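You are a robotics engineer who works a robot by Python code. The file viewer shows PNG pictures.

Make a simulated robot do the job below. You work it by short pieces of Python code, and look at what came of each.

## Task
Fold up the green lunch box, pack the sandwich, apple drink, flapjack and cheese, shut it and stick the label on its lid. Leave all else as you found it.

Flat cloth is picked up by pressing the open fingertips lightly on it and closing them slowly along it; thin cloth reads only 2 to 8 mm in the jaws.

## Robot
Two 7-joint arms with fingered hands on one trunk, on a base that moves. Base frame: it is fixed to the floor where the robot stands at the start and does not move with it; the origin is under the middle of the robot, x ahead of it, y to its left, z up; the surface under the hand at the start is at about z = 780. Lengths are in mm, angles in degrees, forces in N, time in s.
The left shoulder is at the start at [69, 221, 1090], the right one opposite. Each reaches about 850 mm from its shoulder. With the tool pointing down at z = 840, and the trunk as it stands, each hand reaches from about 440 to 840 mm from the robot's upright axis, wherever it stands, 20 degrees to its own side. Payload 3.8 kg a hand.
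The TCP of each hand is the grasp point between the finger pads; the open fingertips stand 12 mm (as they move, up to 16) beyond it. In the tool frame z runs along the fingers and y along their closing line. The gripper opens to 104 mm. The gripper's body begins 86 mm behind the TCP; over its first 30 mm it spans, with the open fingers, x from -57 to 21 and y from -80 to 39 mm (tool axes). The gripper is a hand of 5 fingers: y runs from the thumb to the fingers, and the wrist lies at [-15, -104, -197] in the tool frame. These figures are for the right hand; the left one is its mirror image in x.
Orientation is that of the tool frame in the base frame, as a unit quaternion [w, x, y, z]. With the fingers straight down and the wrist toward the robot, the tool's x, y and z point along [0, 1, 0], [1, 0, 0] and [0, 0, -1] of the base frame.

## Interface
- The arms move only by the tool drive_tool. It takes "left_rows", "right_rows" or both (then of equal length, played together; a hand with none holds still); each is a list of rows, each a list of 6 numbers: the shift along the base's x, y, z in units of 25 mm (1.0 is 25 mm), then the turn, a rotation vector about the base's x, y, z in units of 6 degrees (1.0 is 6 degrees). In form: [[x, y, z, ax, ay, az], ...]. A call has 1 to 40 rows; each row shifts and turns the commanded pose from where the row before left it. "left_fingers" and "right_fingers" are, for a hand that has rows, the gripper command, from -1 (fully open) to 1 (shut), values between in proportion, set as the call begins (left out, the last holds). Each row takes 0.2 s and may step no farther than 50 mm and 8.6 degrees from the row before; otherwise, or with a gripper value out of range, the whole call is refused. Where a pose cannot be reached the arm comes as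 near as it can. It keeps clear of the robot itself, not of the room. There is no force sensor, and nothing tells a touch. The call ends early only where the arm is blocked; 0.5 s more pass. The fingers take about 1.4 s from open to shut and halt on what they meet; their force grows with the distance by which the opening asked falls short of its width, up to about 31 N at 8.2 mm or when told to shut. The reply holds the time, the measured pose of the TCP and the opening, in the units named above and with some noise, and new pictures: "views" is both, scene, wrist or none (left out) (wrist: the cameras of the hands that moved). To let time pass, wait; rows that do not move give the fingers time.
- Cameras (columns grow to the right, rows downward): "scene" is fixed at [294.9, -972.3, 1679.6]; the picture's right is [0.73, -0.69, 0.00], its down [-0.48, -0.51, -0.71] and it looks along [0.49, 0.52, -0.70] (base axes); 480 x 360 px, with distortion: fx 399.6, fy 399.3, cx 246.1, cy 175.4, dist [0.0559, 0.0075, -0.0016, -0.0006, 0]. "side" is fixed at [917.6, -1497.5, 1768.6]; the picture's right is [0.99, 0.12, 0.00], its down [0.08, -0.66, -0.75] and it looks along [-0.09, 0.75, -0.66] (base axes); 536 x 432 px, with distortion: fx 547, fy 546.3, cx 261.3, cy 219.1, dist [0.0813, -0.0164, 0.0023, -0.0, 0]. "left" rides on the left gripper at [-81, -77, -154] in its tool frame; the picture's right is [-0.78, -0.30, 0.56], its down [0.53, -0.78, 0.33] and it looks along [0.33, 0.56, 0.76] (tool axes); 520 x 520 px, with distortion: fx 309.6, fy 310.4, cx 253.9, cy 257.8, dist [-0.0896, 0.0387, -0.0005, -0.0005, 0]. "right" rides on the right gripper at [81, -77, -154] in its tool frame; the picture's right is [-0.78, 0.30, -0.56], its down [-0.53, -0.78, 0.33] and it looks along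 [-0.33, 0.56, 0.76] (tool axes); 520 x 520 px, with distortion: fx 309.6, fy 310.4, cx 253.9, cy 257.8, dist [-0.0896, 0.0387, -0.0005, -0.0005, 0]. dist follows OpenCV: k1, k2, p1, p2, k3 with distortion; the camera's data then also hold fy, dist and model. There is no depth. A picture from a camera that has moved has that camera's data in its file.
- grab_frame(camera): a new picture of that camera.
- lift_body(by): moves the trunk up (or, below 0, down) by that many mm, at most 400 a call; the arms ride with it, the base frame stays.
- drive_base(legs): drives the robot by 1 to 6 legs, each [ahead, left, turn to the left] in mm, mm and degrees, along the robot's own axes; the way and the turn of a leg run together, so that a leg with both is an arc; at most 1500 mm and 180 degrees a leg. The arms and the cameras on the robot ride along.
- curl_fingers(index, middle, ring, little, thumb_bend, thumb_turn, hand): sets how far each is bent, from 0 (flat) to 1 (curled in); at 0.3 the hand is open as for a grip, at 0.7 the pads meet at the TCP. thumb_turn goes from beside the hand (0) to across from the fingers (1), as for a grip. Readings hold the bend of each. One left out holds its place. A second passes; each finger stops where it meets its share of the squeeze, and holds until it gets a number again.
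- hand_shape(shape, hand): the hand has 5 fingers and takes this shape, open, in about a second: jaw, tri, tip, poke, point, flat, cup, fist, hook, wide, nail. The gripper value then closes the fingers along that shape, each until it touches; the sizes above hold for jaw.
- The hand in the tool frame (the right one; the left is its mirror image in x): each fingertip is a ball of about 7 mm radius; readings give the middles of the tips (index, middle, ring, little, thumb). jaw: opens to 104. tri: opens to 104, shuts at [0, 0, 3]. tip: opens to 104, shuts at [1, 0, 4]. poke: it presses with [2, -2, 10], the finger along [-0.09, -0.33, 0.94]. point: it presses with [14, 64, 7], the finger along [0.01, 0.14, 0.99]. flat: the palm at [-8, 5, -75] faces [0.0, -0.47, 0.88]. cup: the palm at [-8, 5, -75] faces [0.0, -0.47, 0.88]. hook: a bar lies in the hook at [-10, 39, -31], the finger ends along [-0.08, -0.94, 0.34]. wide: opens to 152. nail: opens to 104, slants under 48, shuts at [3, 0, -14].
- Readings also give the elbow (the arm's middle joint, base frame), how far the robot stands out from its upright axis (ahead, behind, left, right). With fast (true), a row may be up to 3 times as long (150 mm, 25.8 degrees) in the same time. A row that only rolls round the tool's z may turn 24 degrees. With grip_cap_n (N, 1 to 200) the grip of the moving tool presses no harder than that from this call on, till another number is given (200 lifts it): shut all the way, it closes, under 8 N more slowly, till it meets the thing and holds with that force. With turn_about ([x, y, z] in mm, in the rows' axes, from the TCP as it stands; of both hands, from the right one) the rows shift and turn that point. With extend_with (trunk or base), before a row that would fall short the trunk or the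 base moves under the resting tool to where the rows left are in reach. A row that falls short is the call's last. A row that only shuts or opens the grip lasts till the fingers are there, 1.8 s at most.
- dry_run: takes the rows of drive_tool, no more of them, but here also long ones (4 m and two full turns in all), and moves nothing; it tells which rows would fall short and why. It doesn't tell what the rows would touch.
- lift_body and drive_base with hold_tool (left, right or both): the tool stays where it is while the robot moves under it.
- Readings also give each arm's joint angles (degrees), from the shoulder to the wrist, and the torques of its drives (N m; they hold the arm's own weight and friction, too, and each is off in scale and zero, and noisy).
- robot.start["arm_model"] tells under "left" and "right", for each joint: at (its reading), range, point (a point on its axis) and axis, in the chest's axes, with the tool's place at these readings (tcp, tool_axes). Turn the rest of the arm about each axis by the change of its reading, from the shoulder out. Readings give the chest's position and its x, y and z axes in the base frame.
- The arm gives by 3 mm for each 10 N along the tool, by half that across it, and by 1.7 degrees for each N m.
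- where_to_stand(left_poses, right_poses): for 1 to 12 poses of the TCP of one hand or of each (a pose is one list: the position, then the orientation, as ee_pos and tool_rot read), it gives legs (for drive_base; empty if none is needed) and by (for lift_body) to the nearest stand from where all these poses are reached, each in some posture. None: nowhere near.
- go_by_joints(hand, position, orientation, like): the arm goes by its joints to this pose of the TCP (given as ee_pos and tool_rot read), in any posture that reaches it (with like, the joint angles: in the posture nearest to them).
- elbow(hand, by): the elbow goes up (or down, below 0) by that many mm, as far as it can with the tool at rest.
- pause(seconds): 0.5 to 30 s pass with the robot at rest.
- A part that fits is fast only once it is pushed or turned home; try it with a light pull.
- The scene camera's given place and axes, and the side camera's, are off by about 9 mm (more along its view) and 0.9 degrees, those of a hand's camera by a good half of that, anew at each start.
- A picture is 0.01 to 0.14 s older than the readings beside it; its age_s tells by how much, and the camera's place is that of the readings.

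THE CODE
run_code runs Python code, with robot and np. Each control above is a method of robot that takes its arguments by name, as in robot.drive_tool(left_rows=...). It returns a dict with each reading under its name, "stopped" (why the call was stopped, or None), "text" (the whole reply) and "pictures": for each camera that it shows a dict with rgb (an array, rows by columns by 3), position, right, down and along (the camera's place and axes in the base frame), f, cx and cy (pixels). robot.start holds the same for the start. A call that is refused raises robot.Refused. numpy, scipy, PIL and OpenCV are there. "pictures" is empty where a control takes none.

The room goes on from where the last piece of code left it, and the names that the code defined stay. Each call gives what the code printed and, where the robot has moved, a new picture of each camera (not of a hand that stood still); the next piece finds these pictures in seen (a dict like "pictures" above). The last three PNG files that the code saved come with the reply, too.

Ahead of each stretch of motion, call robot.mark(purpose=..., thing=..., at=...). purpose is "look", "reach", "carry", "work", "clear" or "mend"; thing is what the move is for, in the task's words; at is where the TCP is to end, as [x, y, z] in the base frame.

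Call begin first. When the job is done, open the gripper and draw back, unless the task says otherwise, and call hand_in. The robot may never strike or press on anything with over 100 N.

Request:
begin()

```text
The code runs in /workdir/runs/start0.
clock: 0.0
left_ee_pos: [546.7, 95.4, 947.3]
left_tool_rot: [0.0, 0.707, 0.707, 0.0]
left_width: 103.8
left_shape: jaw
left_bend: [0.3, 0.3, 0.3, 0.3, 0.3, 0.97]
left_fingertips: [[-5.6, 58.2, 3.6], [10.8, 59.5, 4.2], [27.9, 60.3, 0.3], [43.7, 56.6, -19.0], [-0.3, -59.1, 2.2]]
left_joint angles: [52.2, 3.8, -21.2, 113.1, 5.1, -114.7, 23.2]
left_joint torques: [14.24, -2.23, 2.23, 4.27, -0.26, 0.76, -0.02]
left_elbow: [278.2, 229.8, 883.7]
right_ee_pos: [451.8, -262.1, 927.2]
right_tool_rot: [-0.001, 0.707, 0.707, -0.001]
right_width: 103.6
right_shape: jaw
right_bend: [0.3, 0.3, 0.3, 0.3, 0.3, 0.97]
right_fingertips: [[5.7, 58.1, 3.1], [-10.5, 58.9, 4.1], [-27.3, 59.3, 1.1], [-43.0, 57.0, -18.9], [0.4, -59.0, 1.6]]
right_joint angles: [29.0, 37.6, 3.3, 136.9, 38.9, -109.4, 26.1]
right_joint torques: [9.33, 4.94, 4.8, 2.9, -0.36, 0.77, 0.03]
right_elbow: [167.0, -400.5, 877.9]
trunk travel left (down, up): [-174.0, 283.0]
robot x, y, heading: [1.9, -3.5, -0.1]
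stands out: [622.0, 316.0, 292.0, 477.0]
chest position: [31.0, -0.6, 1098.7]
chest axes: [[0.9781, 0.0, -0.2079], [0.0, 1.0, 0.0001], [0.2079, -0.0001, 0.9781]]
at 0 s; pictures: scene, right, left, side
```

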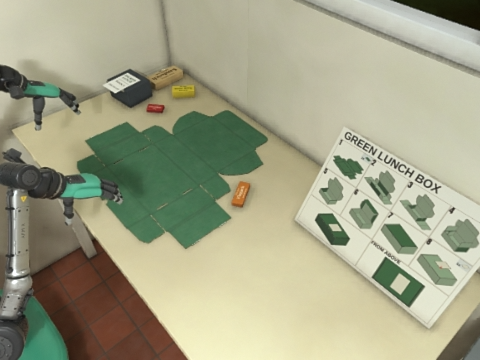

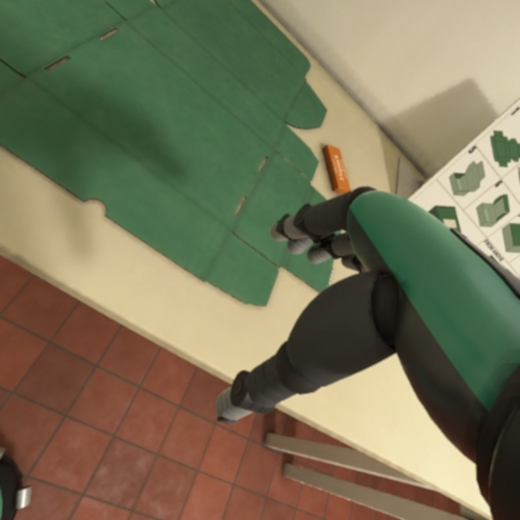

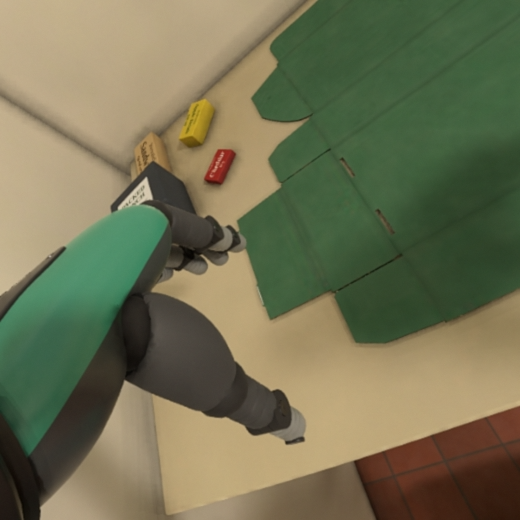

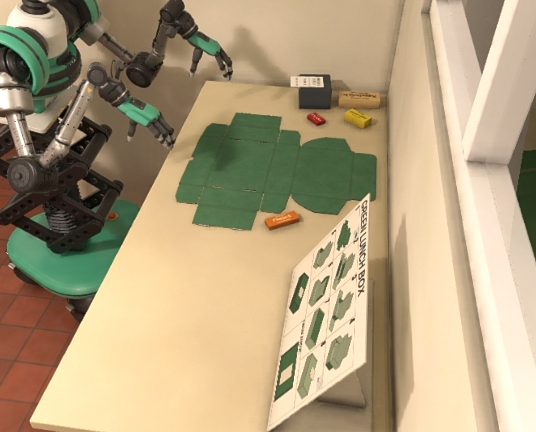

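```python
import numpy as np, cv2
from PIL import Image
print(robot.start.keys())
P=robot.start['pictures']
for k,v in P.items():
    print(k,{a:(b if a!='rgb' else b.shape) for a,b in v.items()})
print(robot.start['arm_model'])
def up(img,box,s,name):
    x0,y0,x1,y1=box
    im=Image.fromarray(img[y0:y1,x0:x1]).resize((int((x1-x0)*s),int((y1-y0)*s)),Image.LANCZOS)
    im.save(name)
up(P['scene']['rgb'],(285,115,480,335),5,'a.png')
up(P['scene']['rgb'],(60,55,290,260),5,'b.png')
up(P['side']['rgb'],(160,60,400,250),5,'c.png')
```

```text
dict_keys(['stopped', 'text', 'clock', 'left_ee_pos', 'left_tool_rot', 'left_width', 'left_shape', 'left_bend', 'left_fingertips', 'left_joint angles', 'left_joint torques', 'left_elbow', 'right_ee_pos', 'right_tool_rot', 'right_width', 'right_shape', 'right_bend', 'right_fingertips', 'right_joint angles', 'right_joint torques', 'right_elbow', 'trunk travel left (down, up)', 'robot x, y, heading', 'stands out', 'chest position', 'chest axes', 'pictures', 'arm_model'])
scene {'position': array([ 294.9, -972.3, 1679.6]), 'right': array([ 0.7254, -0.6883,  0.    ]), 'down': array([-0.4837, -0.5098, -0.7114]), 'along': array([ 0.4897,  0.5161, -0.7028]), 'f': 399.6, 'cx': 246.1, 'cy': 175.4, 'fy': 399.3, 'dist': array([ 0.0559,  0.0075, -0.0016, -0.0006,  0.    ]), 'model': 'radial', 'age_s': 0.023, 'rgb': (360, 480, 3)}
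right {'position': array([ 371.7, -181.4, 1078.8]), 'right': array([ 0.2965, -0.7762,  0.5563]), 'down': array([-0.7766, -0.535 , -0.3327]), 'along': array([ 0.5559, -0.3334, -0.7615]), 'f': 309.6, 'cx': 253.9, 'cy': 257.8, 'fy': 310.4, 'dist': array([-0.0896,  0.0387, -0.0005, -0.0005,  0.    ]), 'model': 'radial', 'age_s': 0.048, 'rgb': (520, 520, 3)}
left {'position': array([ 469. ,   13.1, 1101.1]), 'right': array([-0.2961, -0.7765, -0.5564]), 'down': array([-0.7764,  0.5349, -0.3332]), 'along': array([ 0.5563,  0.3332, -0.7612]), 'f': 309.6, 'cx': 253.9, 'cy': 257.8, 'fy': 310.4, 'dist': array([-0.0896,  0.0387, -0.0005, -0.0005,  0.    ]), 'model': 'radial', 'age_s': 0.03, 'rgb': (520, 520, 3)}
side {'position': array([  917.6, -1497.5,  1768.6]), 'right': array([0.9924, 0.1234, 0.    ]), 'down': array([ 0.0815, -0.6551, -0.7512]), 'along': array([-0.0927,  0.7454, -0.6601]), 'f': 547.0, 'cx': 261.3, 'cy': 219.1, 'fy': 546.3, 'dist': array([ 0.0813, -0.0164,  0.0023, -0.    ,  0.    ]), 'model': 'radial', 'age_s': 0.024, 'rgb': (432, 536, 3)}
{'left': {'at': [52.19, 3.78, -21.2, 113.15, 5.15, -114.69, 23.18], 'range': [[-66.0, 170.0], [-23.0, 147.0], [-147.0, 147.0], [2.0, 144.0], [-164.0, 164.0], [-115.0, 115.0], [-172.0, 172.0]], 'point': [[39.7, 152.1, 0.2], [39.7, 221.2, 0.2], [108.7, 226.9, -53.4], [287.4, 229.7, -157.0], [340.1, 189.8, -70.3], [392.0, 110.0, 131.4], [433.5, 110.0, 95.3]], 'axis': [[0.0, -1.0, 0.0001], [0.6128, 0.0, 0.7902], [-0.7885, -0.0658, 0.6115], [-0.1731, -0.9303, -0.3234], [-0.2327, 0.3577, -0.9044], [-0.2583, -0.9193, -0.2971], [-0.7548, 0.0001, 0.656]], 'slides': [False, False, False, False, False, False, False], 'tcp': [535.2, 95.0, -39.8], 'tool_axes': [[0.0001, 1.0, 0.0], [0.9781, 0.0, 0.208], [0.208, 0.0, -0.9781]]}, 'right': {'at':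 [28.97, 37.6, 3.28, 136.93, 38.88, -109.45, 26.09], 'range': [[-66.0, 170.0], [-23.0, 147.0], [-147.0, 147.0], [2.0, 144.0], [-164.0, 164.0], [-115.0, 115.0], [-172.0, 172.0]], 'point': [[39.7, -152.0, 0.2], [39.7, -221.0, 0.2], [73.3, -274.5, -60.5], [177.1, -400.6, -186.9], [235.3, -370.3, -99.8], [303.2, -277.8, 91.4], [344.7, -277.8, 55.4]], 'axis': [[0.0, -1.0, 0.0001], [-0.8747, 0.0, -0.4846], [0.384, -0.6102, -0.693], [-0.3453, -0.791, 0.5051], [0.3043, 0.4148, 0.8575], [0.2885, -0.8981, 0.332], [0.7547, -0.0001, -0.656]], 'slides': [False, False, False, False, False, False, False], 'tcp': [446.4, -262.8, -79.8], 'tool_axes': [[0.0, 1.0, -0.0001], [0.9781, 0.0, 0.208], [0.208, -0.0001, -0.9781]]}}
at 0 s; pictures: a.png, b.png, c.png
```

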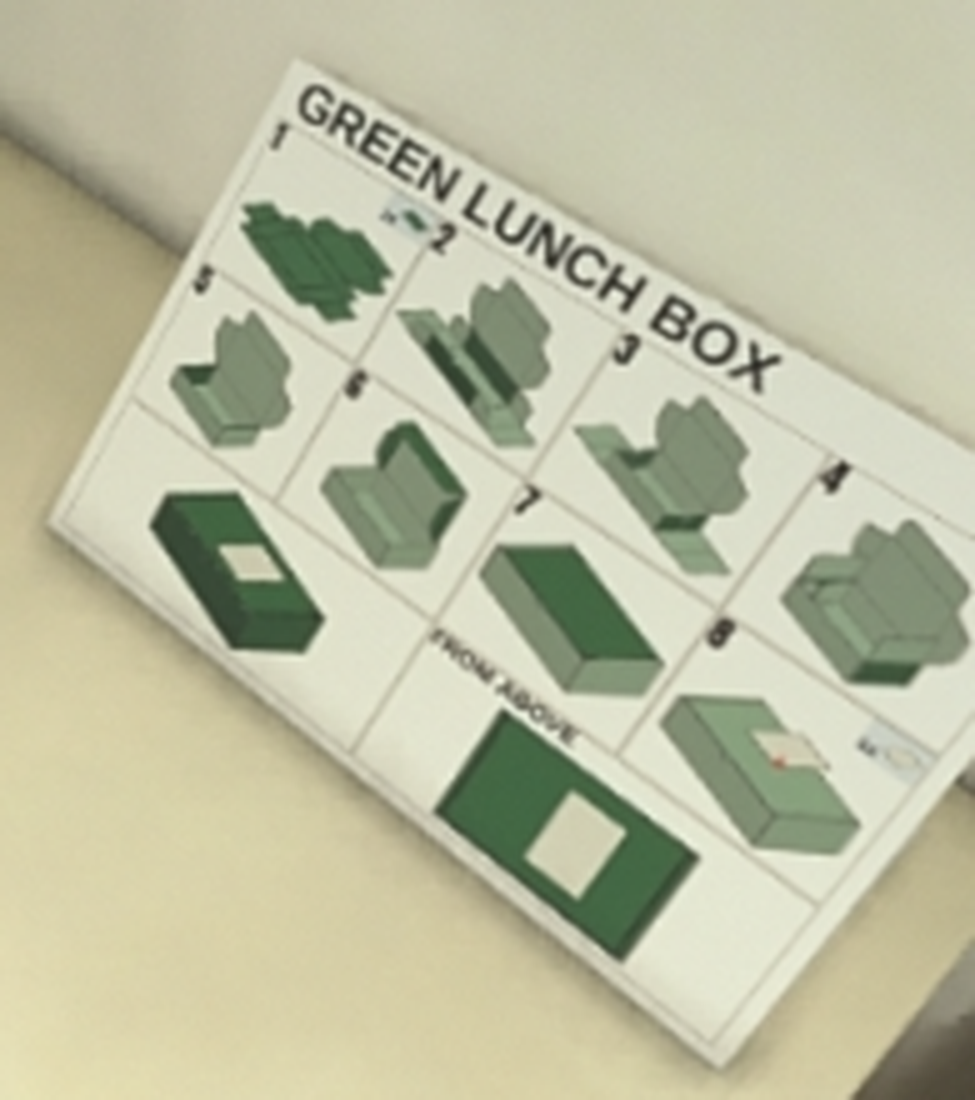

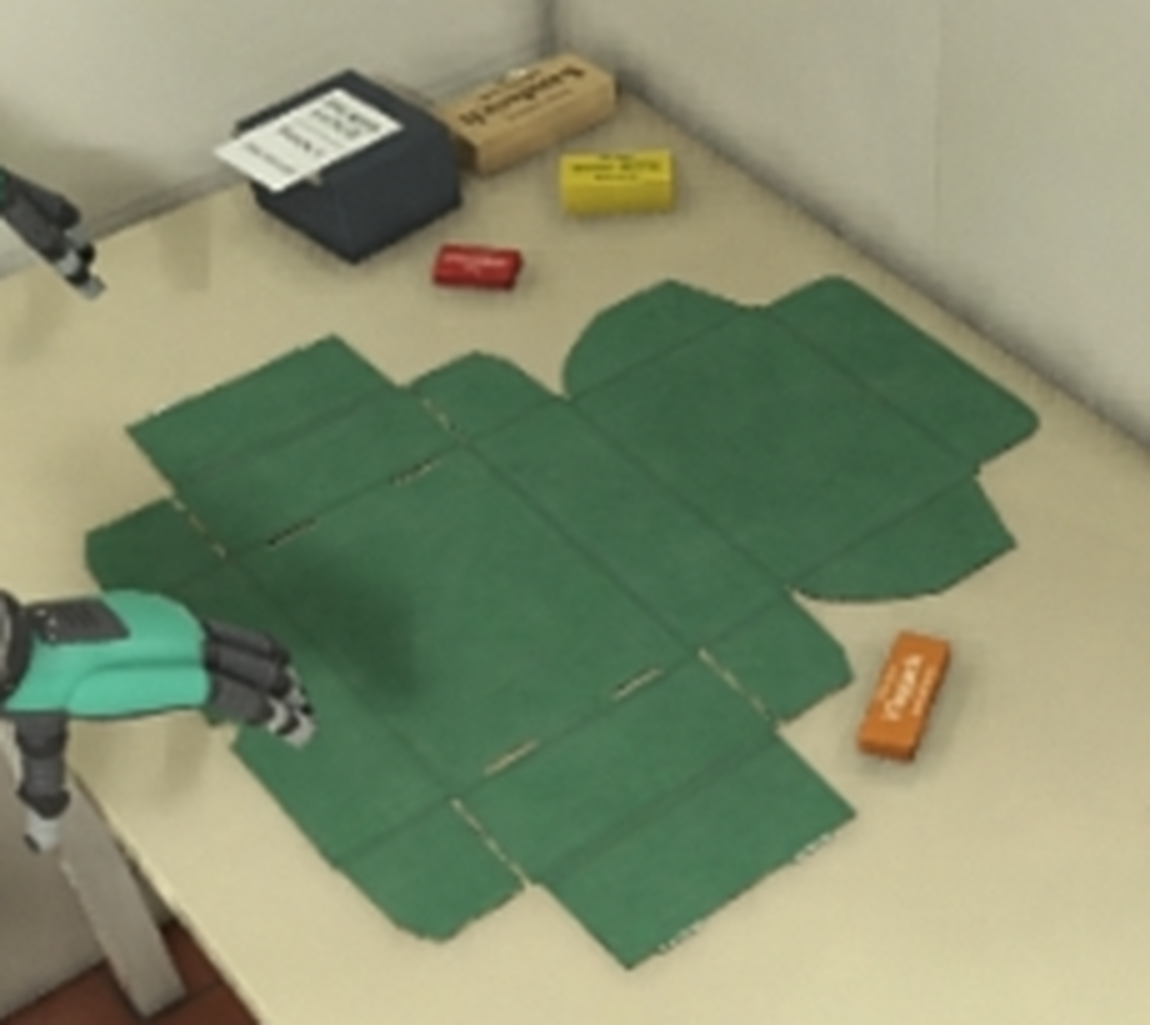

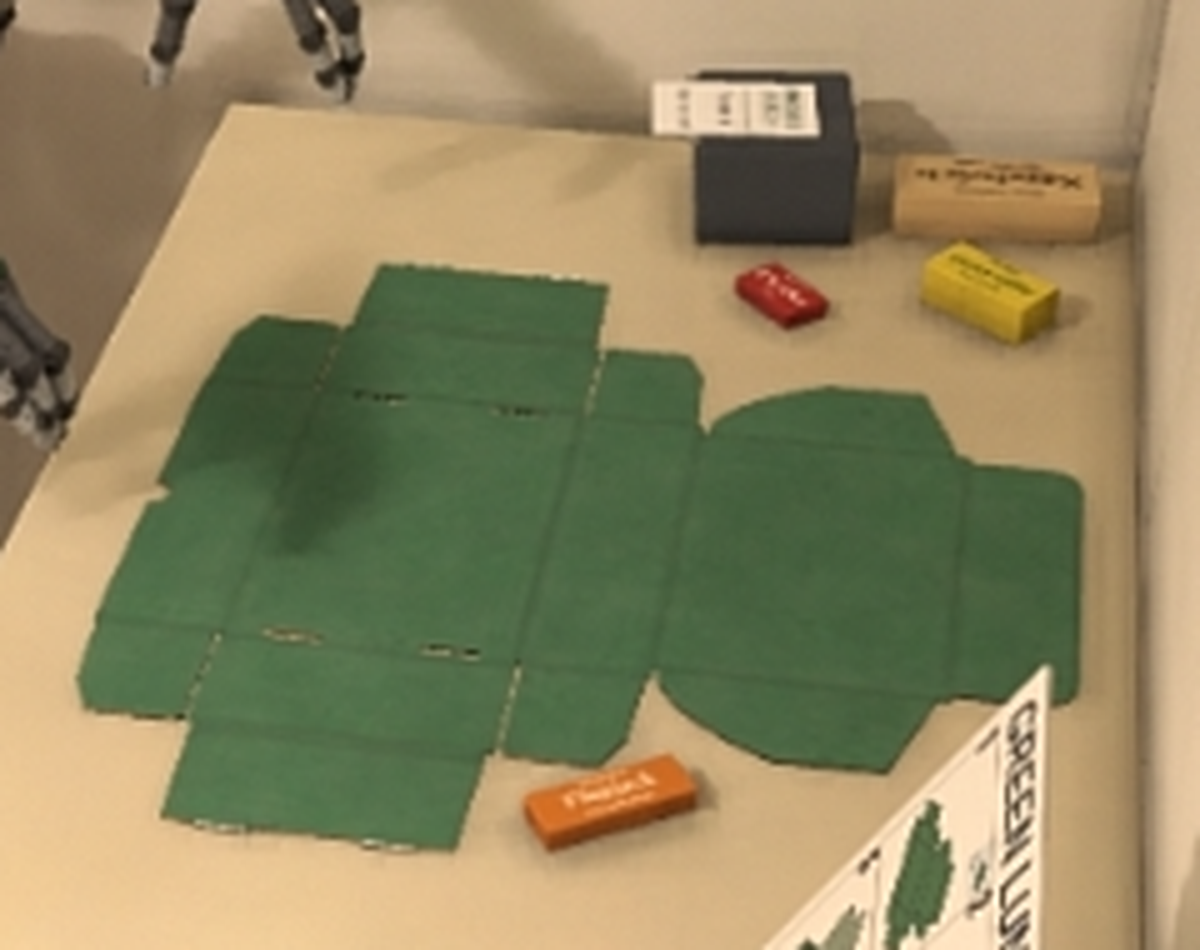

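```python
import time
from scipy.spatial.transform import Rotation as Rot
def proj(cam,Pts):
    Pts=np.asarray(Pts,float); sh=Pts.shape[:-1]
    d=Pts.reshape(-1,3)-cam['position']
    z=d@cam['along']; x=d@cam['right']/z; y=d@cam['down']/z
    k1,k2,p1,p2,k3=cam['dist']; r2=x*x+y*y
    rad=1+k1*r2+k2*r2*r2+k3*r2**3
    xd=x*rad+2*p1*x*y+p2*(r2+2*x*x); yd=y*rad+p1*(r2+2*y*y)+2*p2*x*y
    uv=np.stack([cam['f']*xd+cam['cx'],cam['fy']*yd+cam['cy']],-1)
    uv[z<=1]=-1e4
    uv[r2>2.2]=-1e4
    return uv.reshape(sh+(2,))
def ray(cam,uv):
    K=np.array([[cam['f'],0,cam['cx']],[0,cam['fy'],cam['cy']],[0,0,1]])
    p=cv2.undistortPointsIter(np.array(uv,float).reshape(-1,1,2),K,np.array(cam['dist']),None,None,(3,50,1e-9)).reshape(-1,2)
    d=p[:,:1]*cam['right']+p[:,1:]*cam['down']+cam['along']
    return d/np.linalg.norm(d,axis=1,keepdims=True)
def onz(cam,uv,z):
    d=ray(cam,uv); t=(z-cam['position'][2])/d[:,2]
    return cam['position']+d*t[:,None]
def tri(obs):
    A=np.zeros((3,3));b=np.zeros(3)
    for cam,uv in obs:
        d=ray(cam,uv)[0]; M=np.eye(3)-np.outer(d,d); A+=M; b+=M@cam['position']
    p=np.linalg.solve(A,b)
    return p,[np.linalg.norm(proj(c,p)-np.array(uv)) for c,uv in obs]
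def avg(name,n=8):
    fr=[robot.grab_frame(camera=name) for i in range(n)]
    fr=[f['pictures'][name] if 'pictures' in f else f for f in fr]
    c=dict(fr[0]); c['rgb']=np.mean([f['rgb'].astype(float) for f in fr],0).round().astype(np.uint8)
    for k in ['position','right','down','along']:
        c[k]=np.mean([f[k] for f in fr],0)
    return c
def ortho(cam,xr,yr,z,s=2,grid=50,name=None):
    # picture: up = +x, left = +y
    xs=np.arange(xr[1],xr[0],-1/s); ys=np.arange(yr[1],yr[0],-1/s)
    X,Y=np.meshgrid(xs,ys,indexing='ij')
    uv=proj(cam,np.stack([X,Y,np.full_like(X,z)],-1)).astype(np.float32)
    im=cv2.remap(cam['rgb'],uv[...,0],uv[...,1],cv2.INTER_CUBIC)
    im=np.ascontiguousarray(im)
    if grid:
        for x in range(int(np.ceil(xr[0]/grid))*grid,int(xr[1]),grid):
            r=int((xr[1]-x)*s); cv2.putText(im,str(x),(2,r-2),0,0.45,(255,0,0),1)
            for y in range(int(np.ceil(yr[0]/grid))*grid,int(yr[1]),grid):
                c=int((yr[1]-y)*s); cv2.drawMarker(im,(c,r),(255,0,255),cv2.MARKER_CROSS,7,1)
        for y in range(int(np.ceil(yr[0]/grid))*grid,int(yr[1]),grid):
            c=int((yr[1]-y)*s); cv2.putText(im,str(y),(c-12,12),0,0.45,(255,0,0),1)
    if name: Image.fromarray(im).save(name)
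    return im
r=robot.grab_frame(camera='scene'); print(r.keys())
C0={k:avg(k,8) for k in ['scene','side','left','right']}
ortho(C0['scene'],(400,1150),(-350,550),780,1.4,50,'a.png')
ortho(C0['side'],(400,1150),(-350,550),780,1.4,50,'b.png')
up(C0['scene']['rgb'],(285,115,480,335),5,'c.png')
```

```text
dict_keys(['stopped', 'text', 'taken', 'pictures'])
at 0 s; pictures: a.png, b.png, c.png
```

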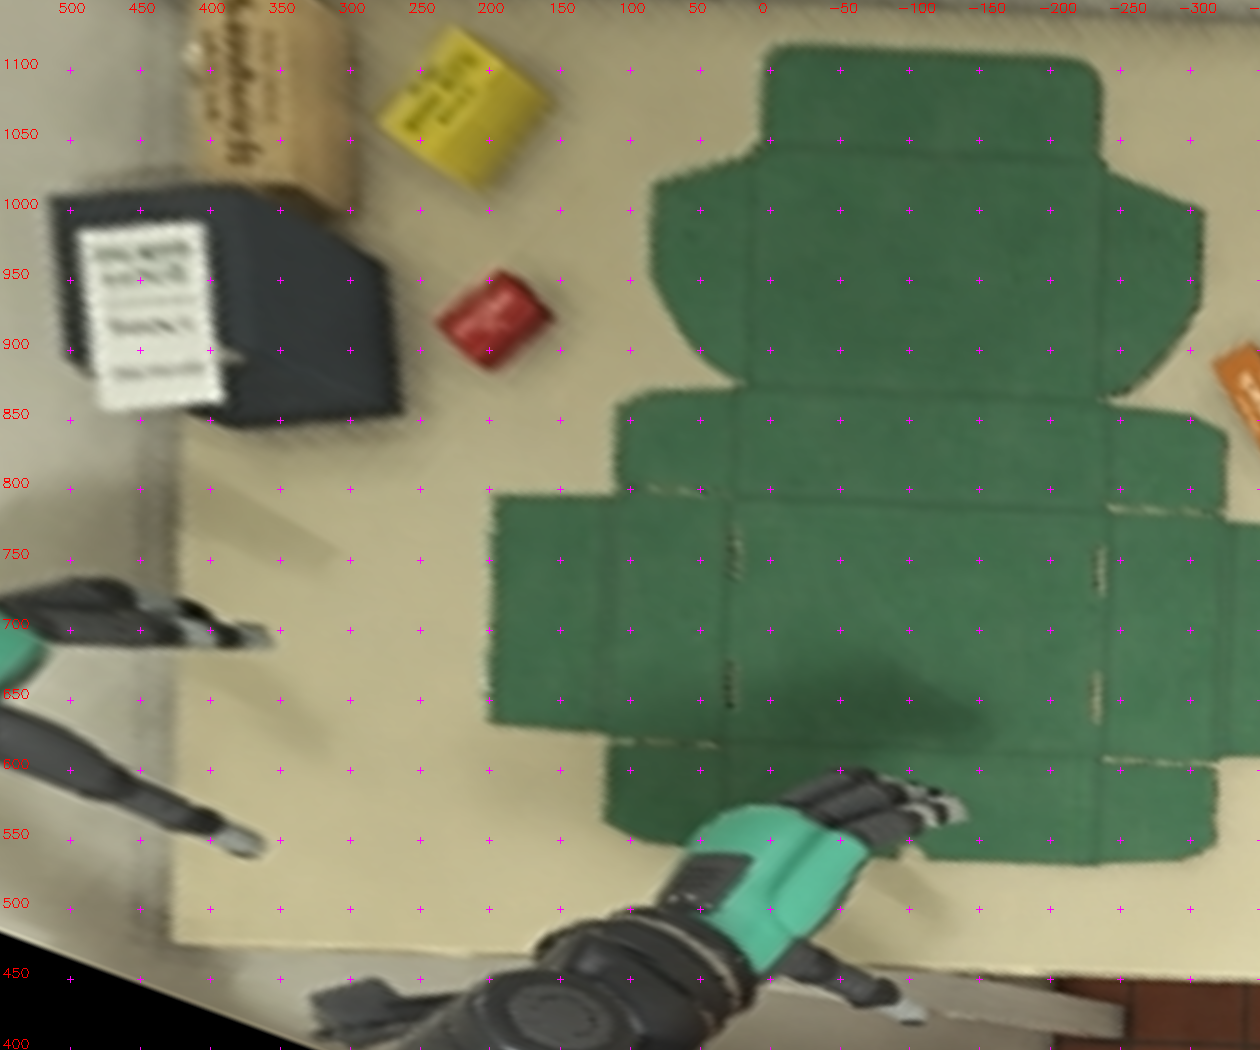

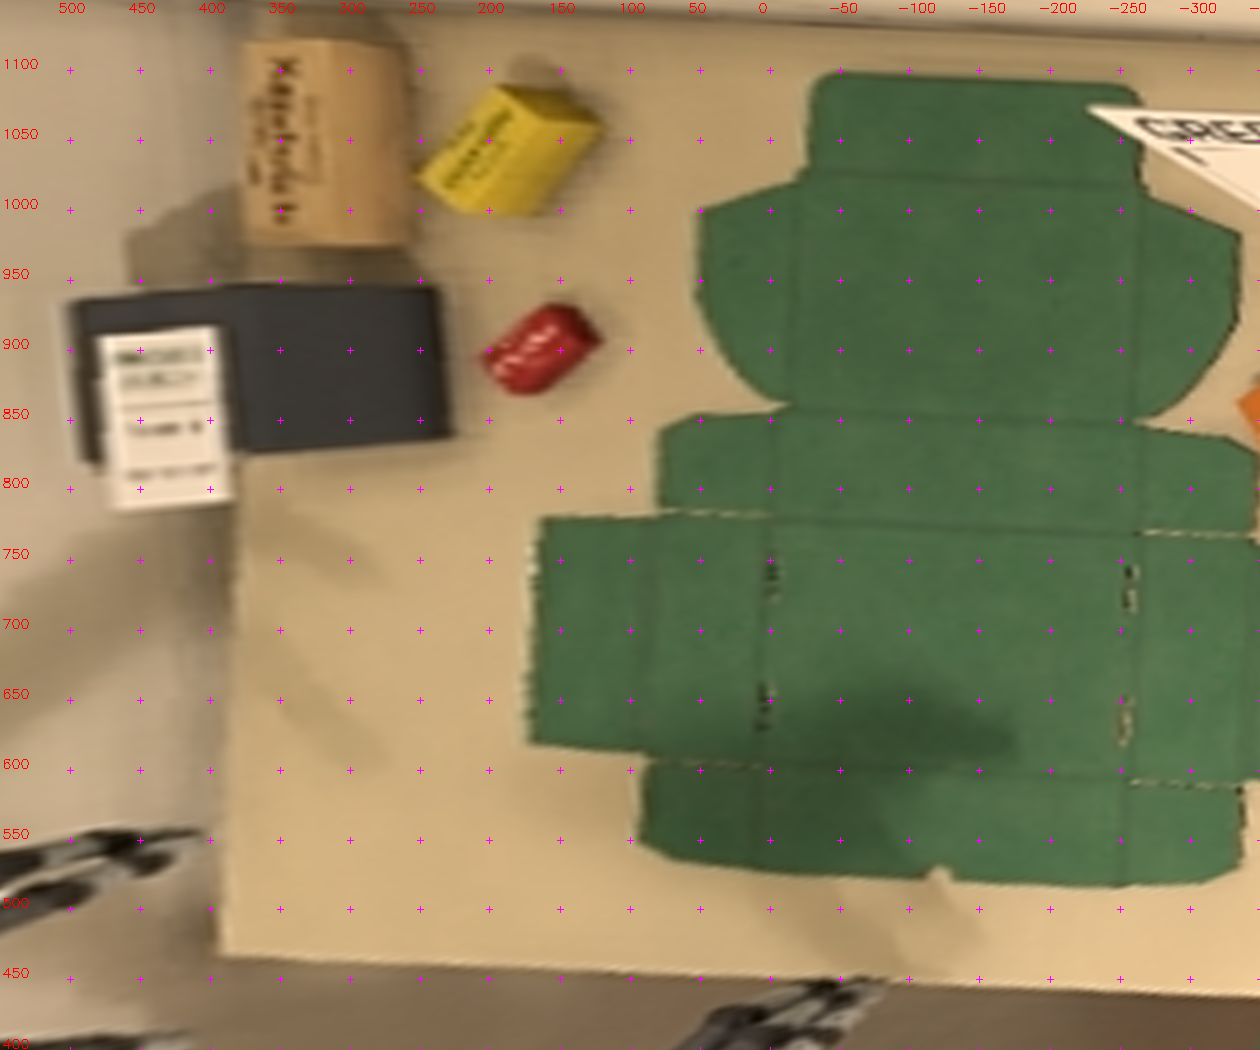

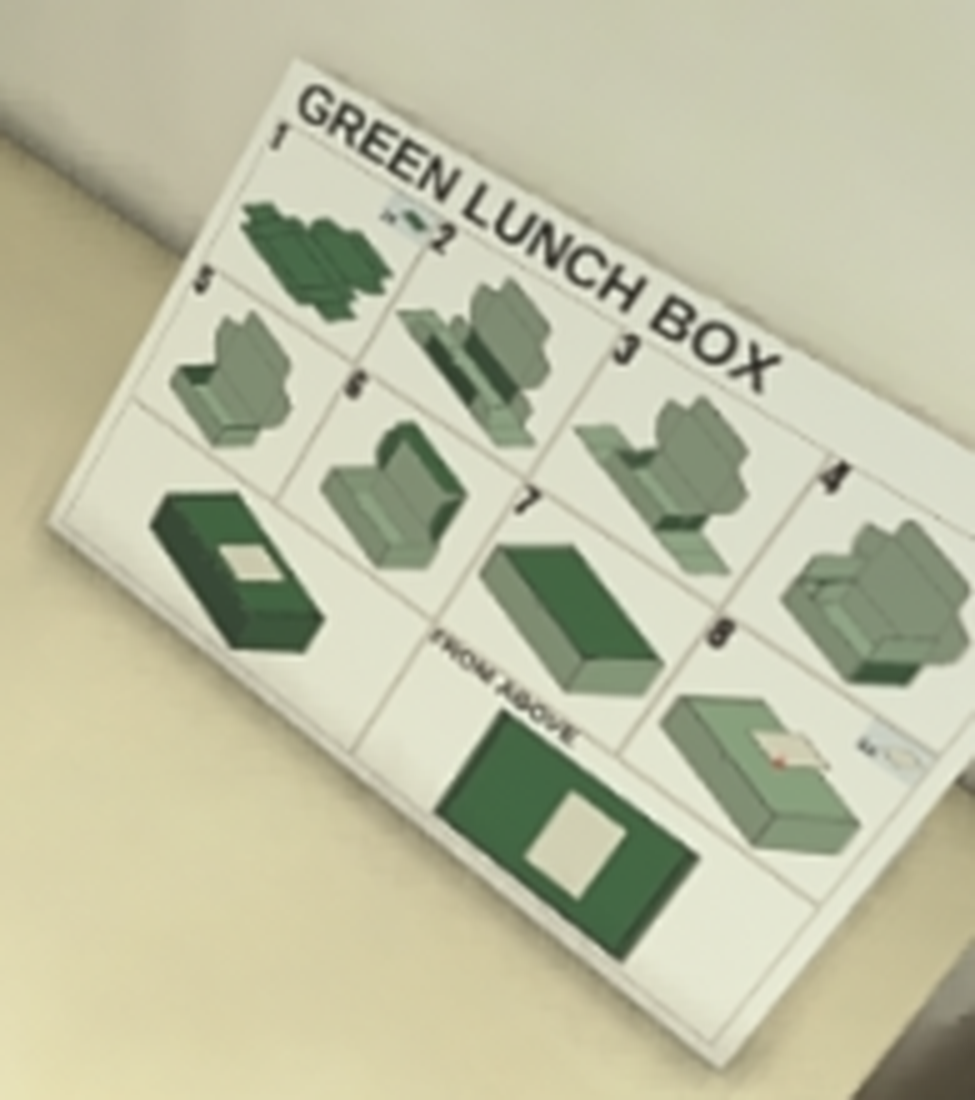

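```python
ortho(C0['left'],(400,1150),(-450,450),780,1.4,50,'a.png')
ortho(C0['right'],(400,1150),(-450,450),780,1.4,50,'b.png')
# rectify board
src=np.float32([[285+297/5,115+58/5],[285+1075/5,115+480/5],[285+722/5,115+1070/5],[285+47/5,115+522/5]])
dst=np.float32([[0,0],[1400,0],[1400,1000],[0,1000]])
H=cv2.getPerspectiveTransform(src,dst)
Image.fromarray(cv2.warpPerspective(C0['scene']['rgb'],H,(1400,1000),flags=cv2.INTER_CUBIC)).save('c.png')
```

```text
at 0 s; pictures: a.png, b.png, c.png
```

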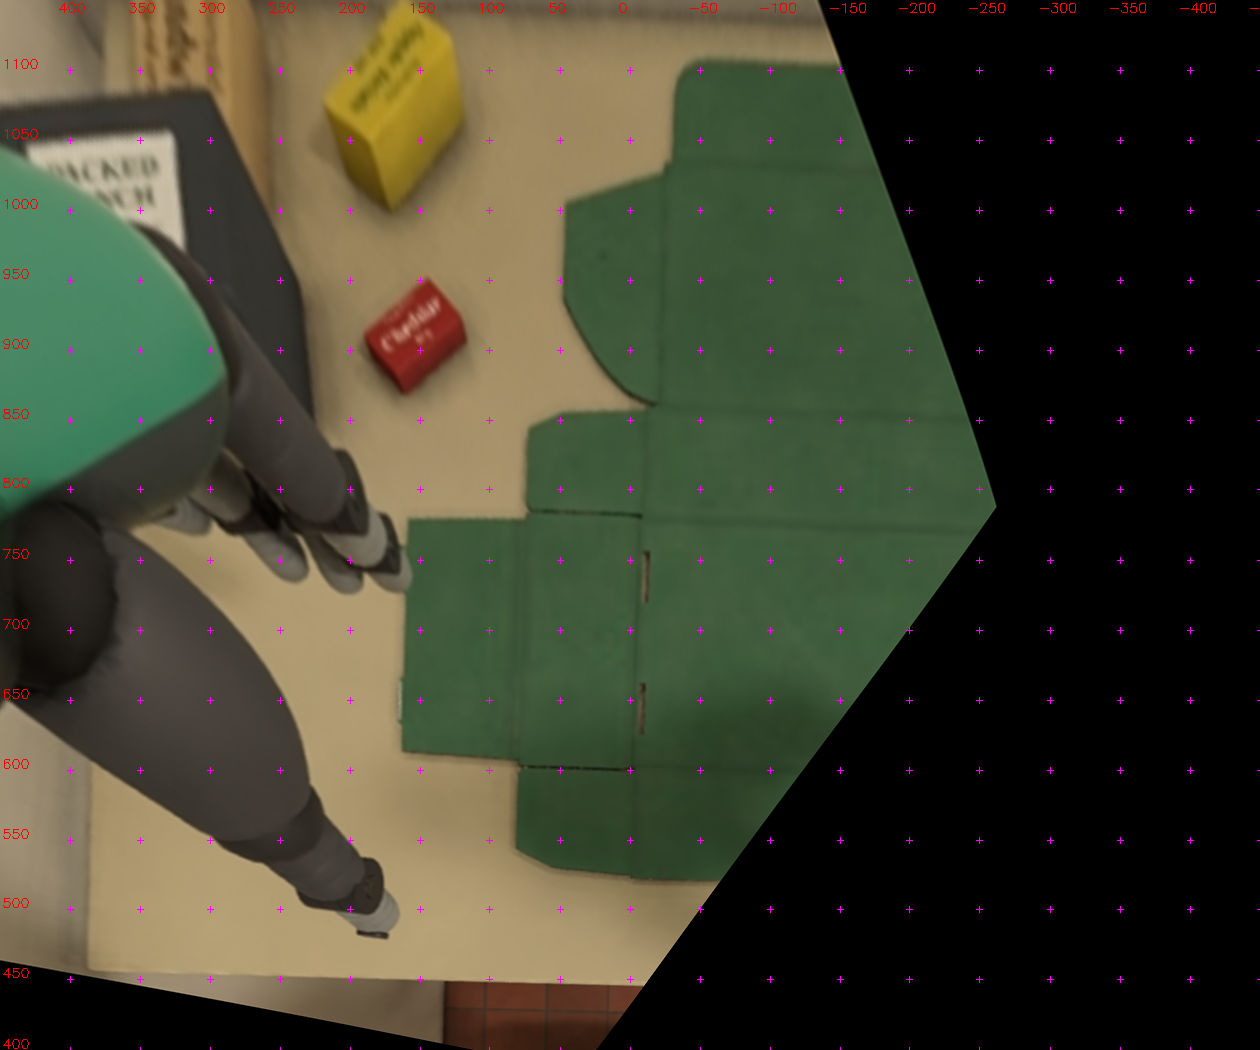

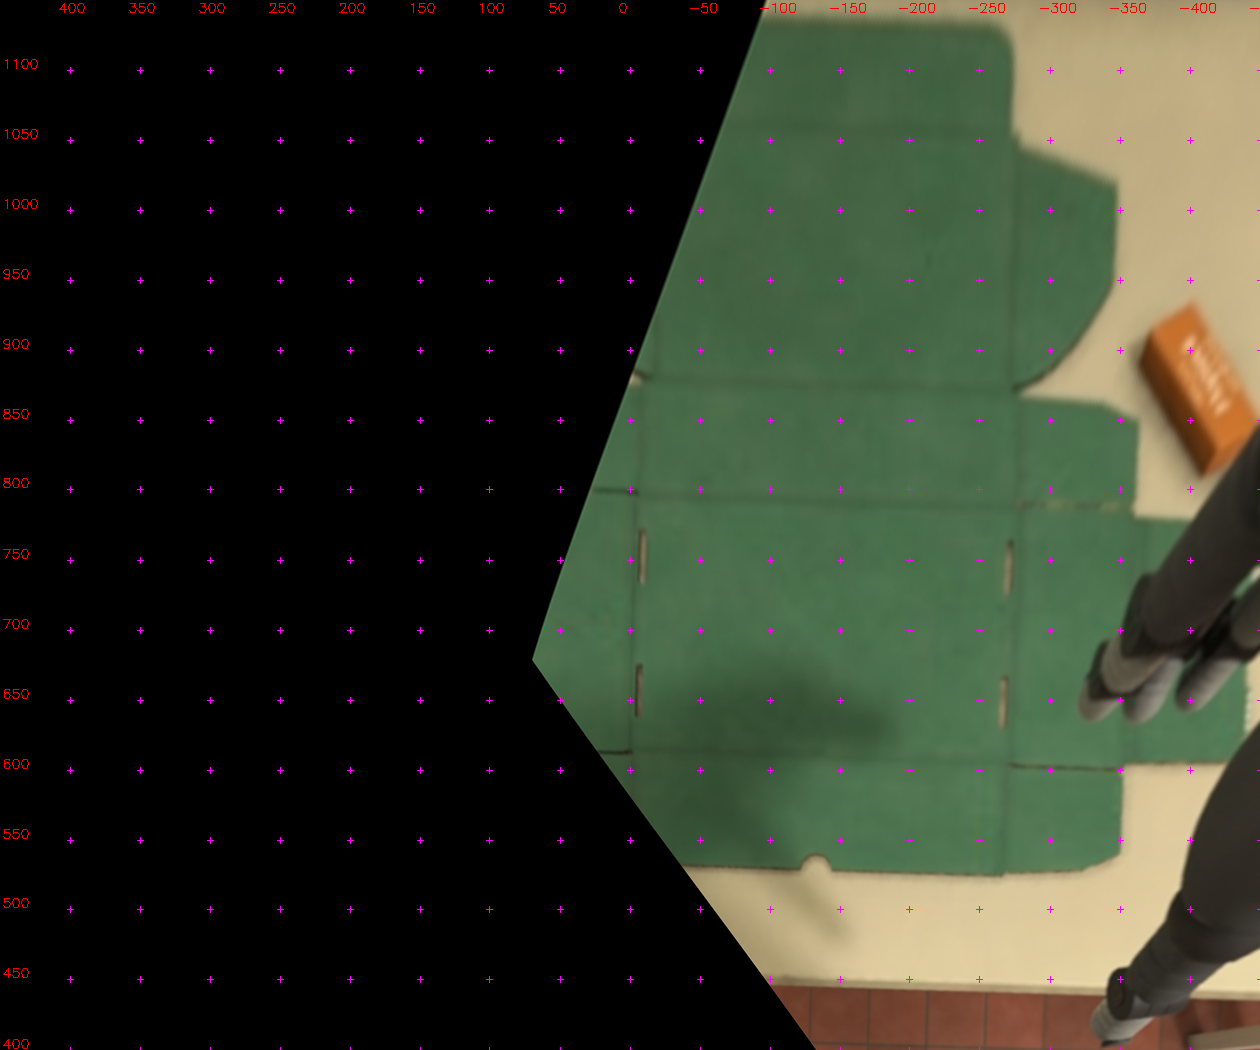

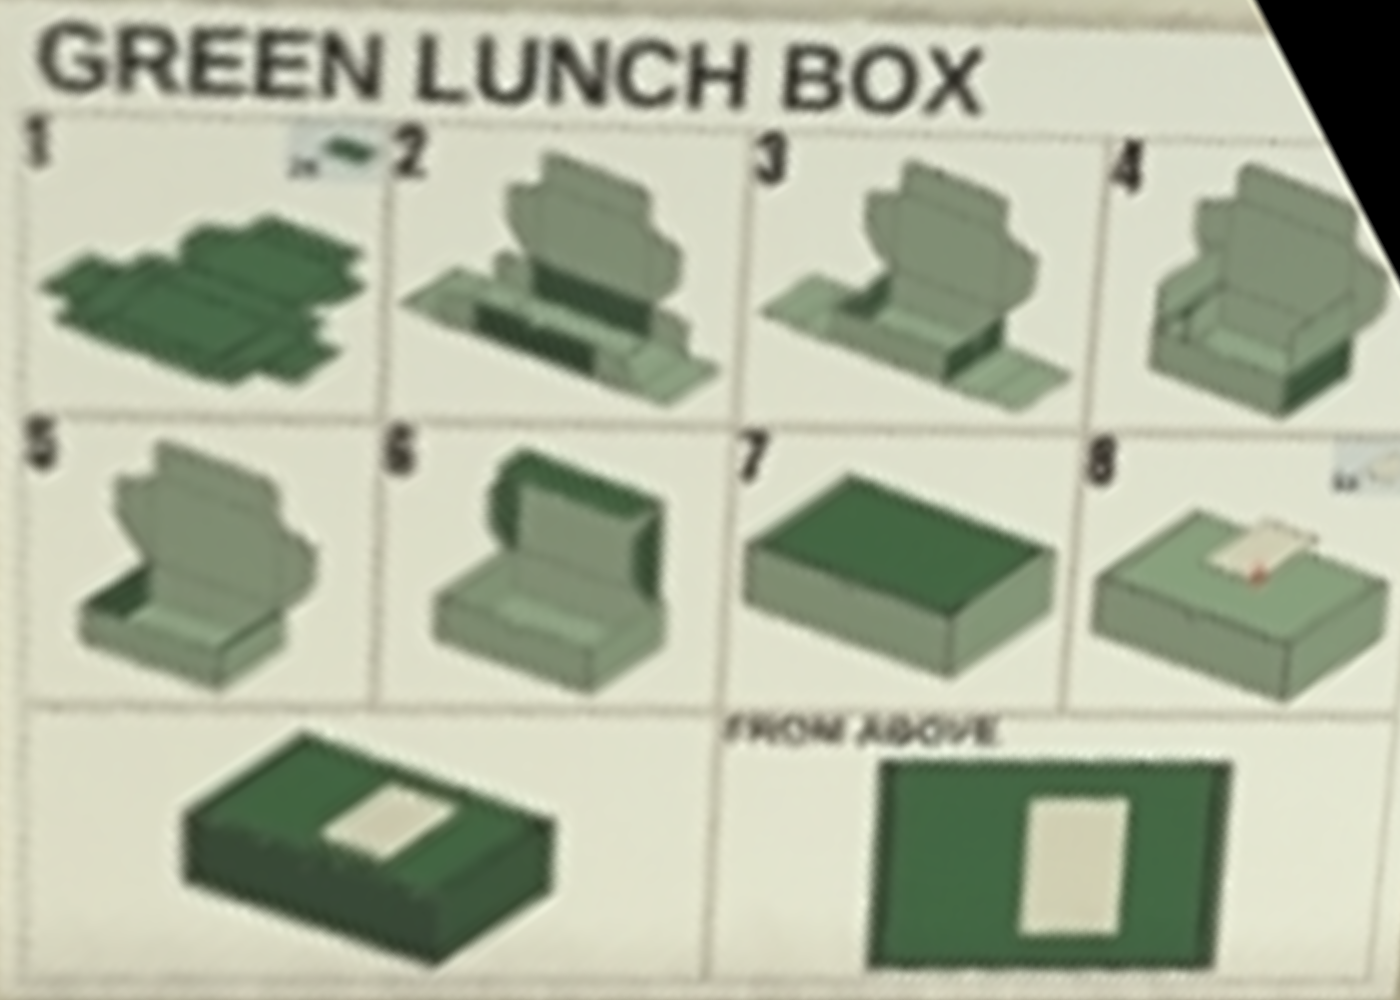

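```python
S=robot.start
def Rq(q): return Rot.from_quat([q[1],q[2],q[3],q[0]]).as_matrix()
def qR(R):
    q=Rot.from_matrix(R).as_quat(); return [q[3],q[0],q[1],q[2]]
def tips(st,h): return np.array(st[h+'_ee_pos'])+np.array(st[h+'_fingertips'])@Rq(st[h+'_tool_rot']).T
def zoom(cam,box,s,pts=None,name=None,lines=None,tick=10):
    x0,y0,x1,y1=box
    M=np.float32([[s,0,-x0*s],[0,s,-y0*s]])
    im=cv2.warpAffine(cam['rgb'],M,(int((x1-x0)*s),int((y1-y0)*s)),flags=cv2.INTER_CUBIC)
    if tick:
        for x in range(int(np.ceil(x0/tick))*tick,x1,tick):
            cv2.line(im,(int((x-x0)*s),0),(int((x-x0)*s),6),(0,0,255),1); cv2.putText(im,str(x),(int((x-x0)*s)-12,17),0,0.38,(0,0,255),1)
        for y in range(int(np.ceil(y0/tick))*tick,y1,tick):
            cv2.line(im,(0,int((y-y0)*s)),(6,int((y-y0)*s)),(0,0,255),1); cv2.putText(im,str(y),(7,int((y-y0)*s)+4),0,0.38,(0,0,255),1)
    if pts is not None:
        for p in proj(cam,np.array(pts)):
            cv2.drawMarker(im,(int(round((p[0]-x0)*s)),int(round((p[1]-y0)*s))),(255,0,0),cv2.MARKER_CROSS,9,1)
    if lines is not None:
        for L in lines:
            L=np.array(L,float); 
            Ld=np.concatenate([np.linspace(L[i],L[i+1],8) for i in range(len(L)-1)])
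            q=(proj(cam,Ld)-[x0,y0])*s
            ok=q[:,0]>-5000
            for i in range(len(q)-1):
                if ok[i] and ok[i+1]: cv2.line(im,tuple(np.int32(q[i]*8).tolist()),tuple(np.int32(q[i+1]*8).tolist()),(255,0,255),1,cv2.LINE_AA,3)
    if name: Image.fromarray(im).save(name)
    return im
T=np.vstack([tips(S,'left'),tips(S,'right')])
a=zoom(C0['scene'],(0,60,130,240),6,T); b=zoom(C0['side'],(110,0,240,180),6,T)
Image.fromarray(np.hstack([a,b])).save('a.png')
zoom(C0['left'],(0,0,520,520),2.4,T,'b.png',tick=20);zoom(C0['right'],(0,0,520,520),2.4,T,'c.png',tick=20)
```

```text
at 0 s; pictures: a.png, b.png, c.png
```

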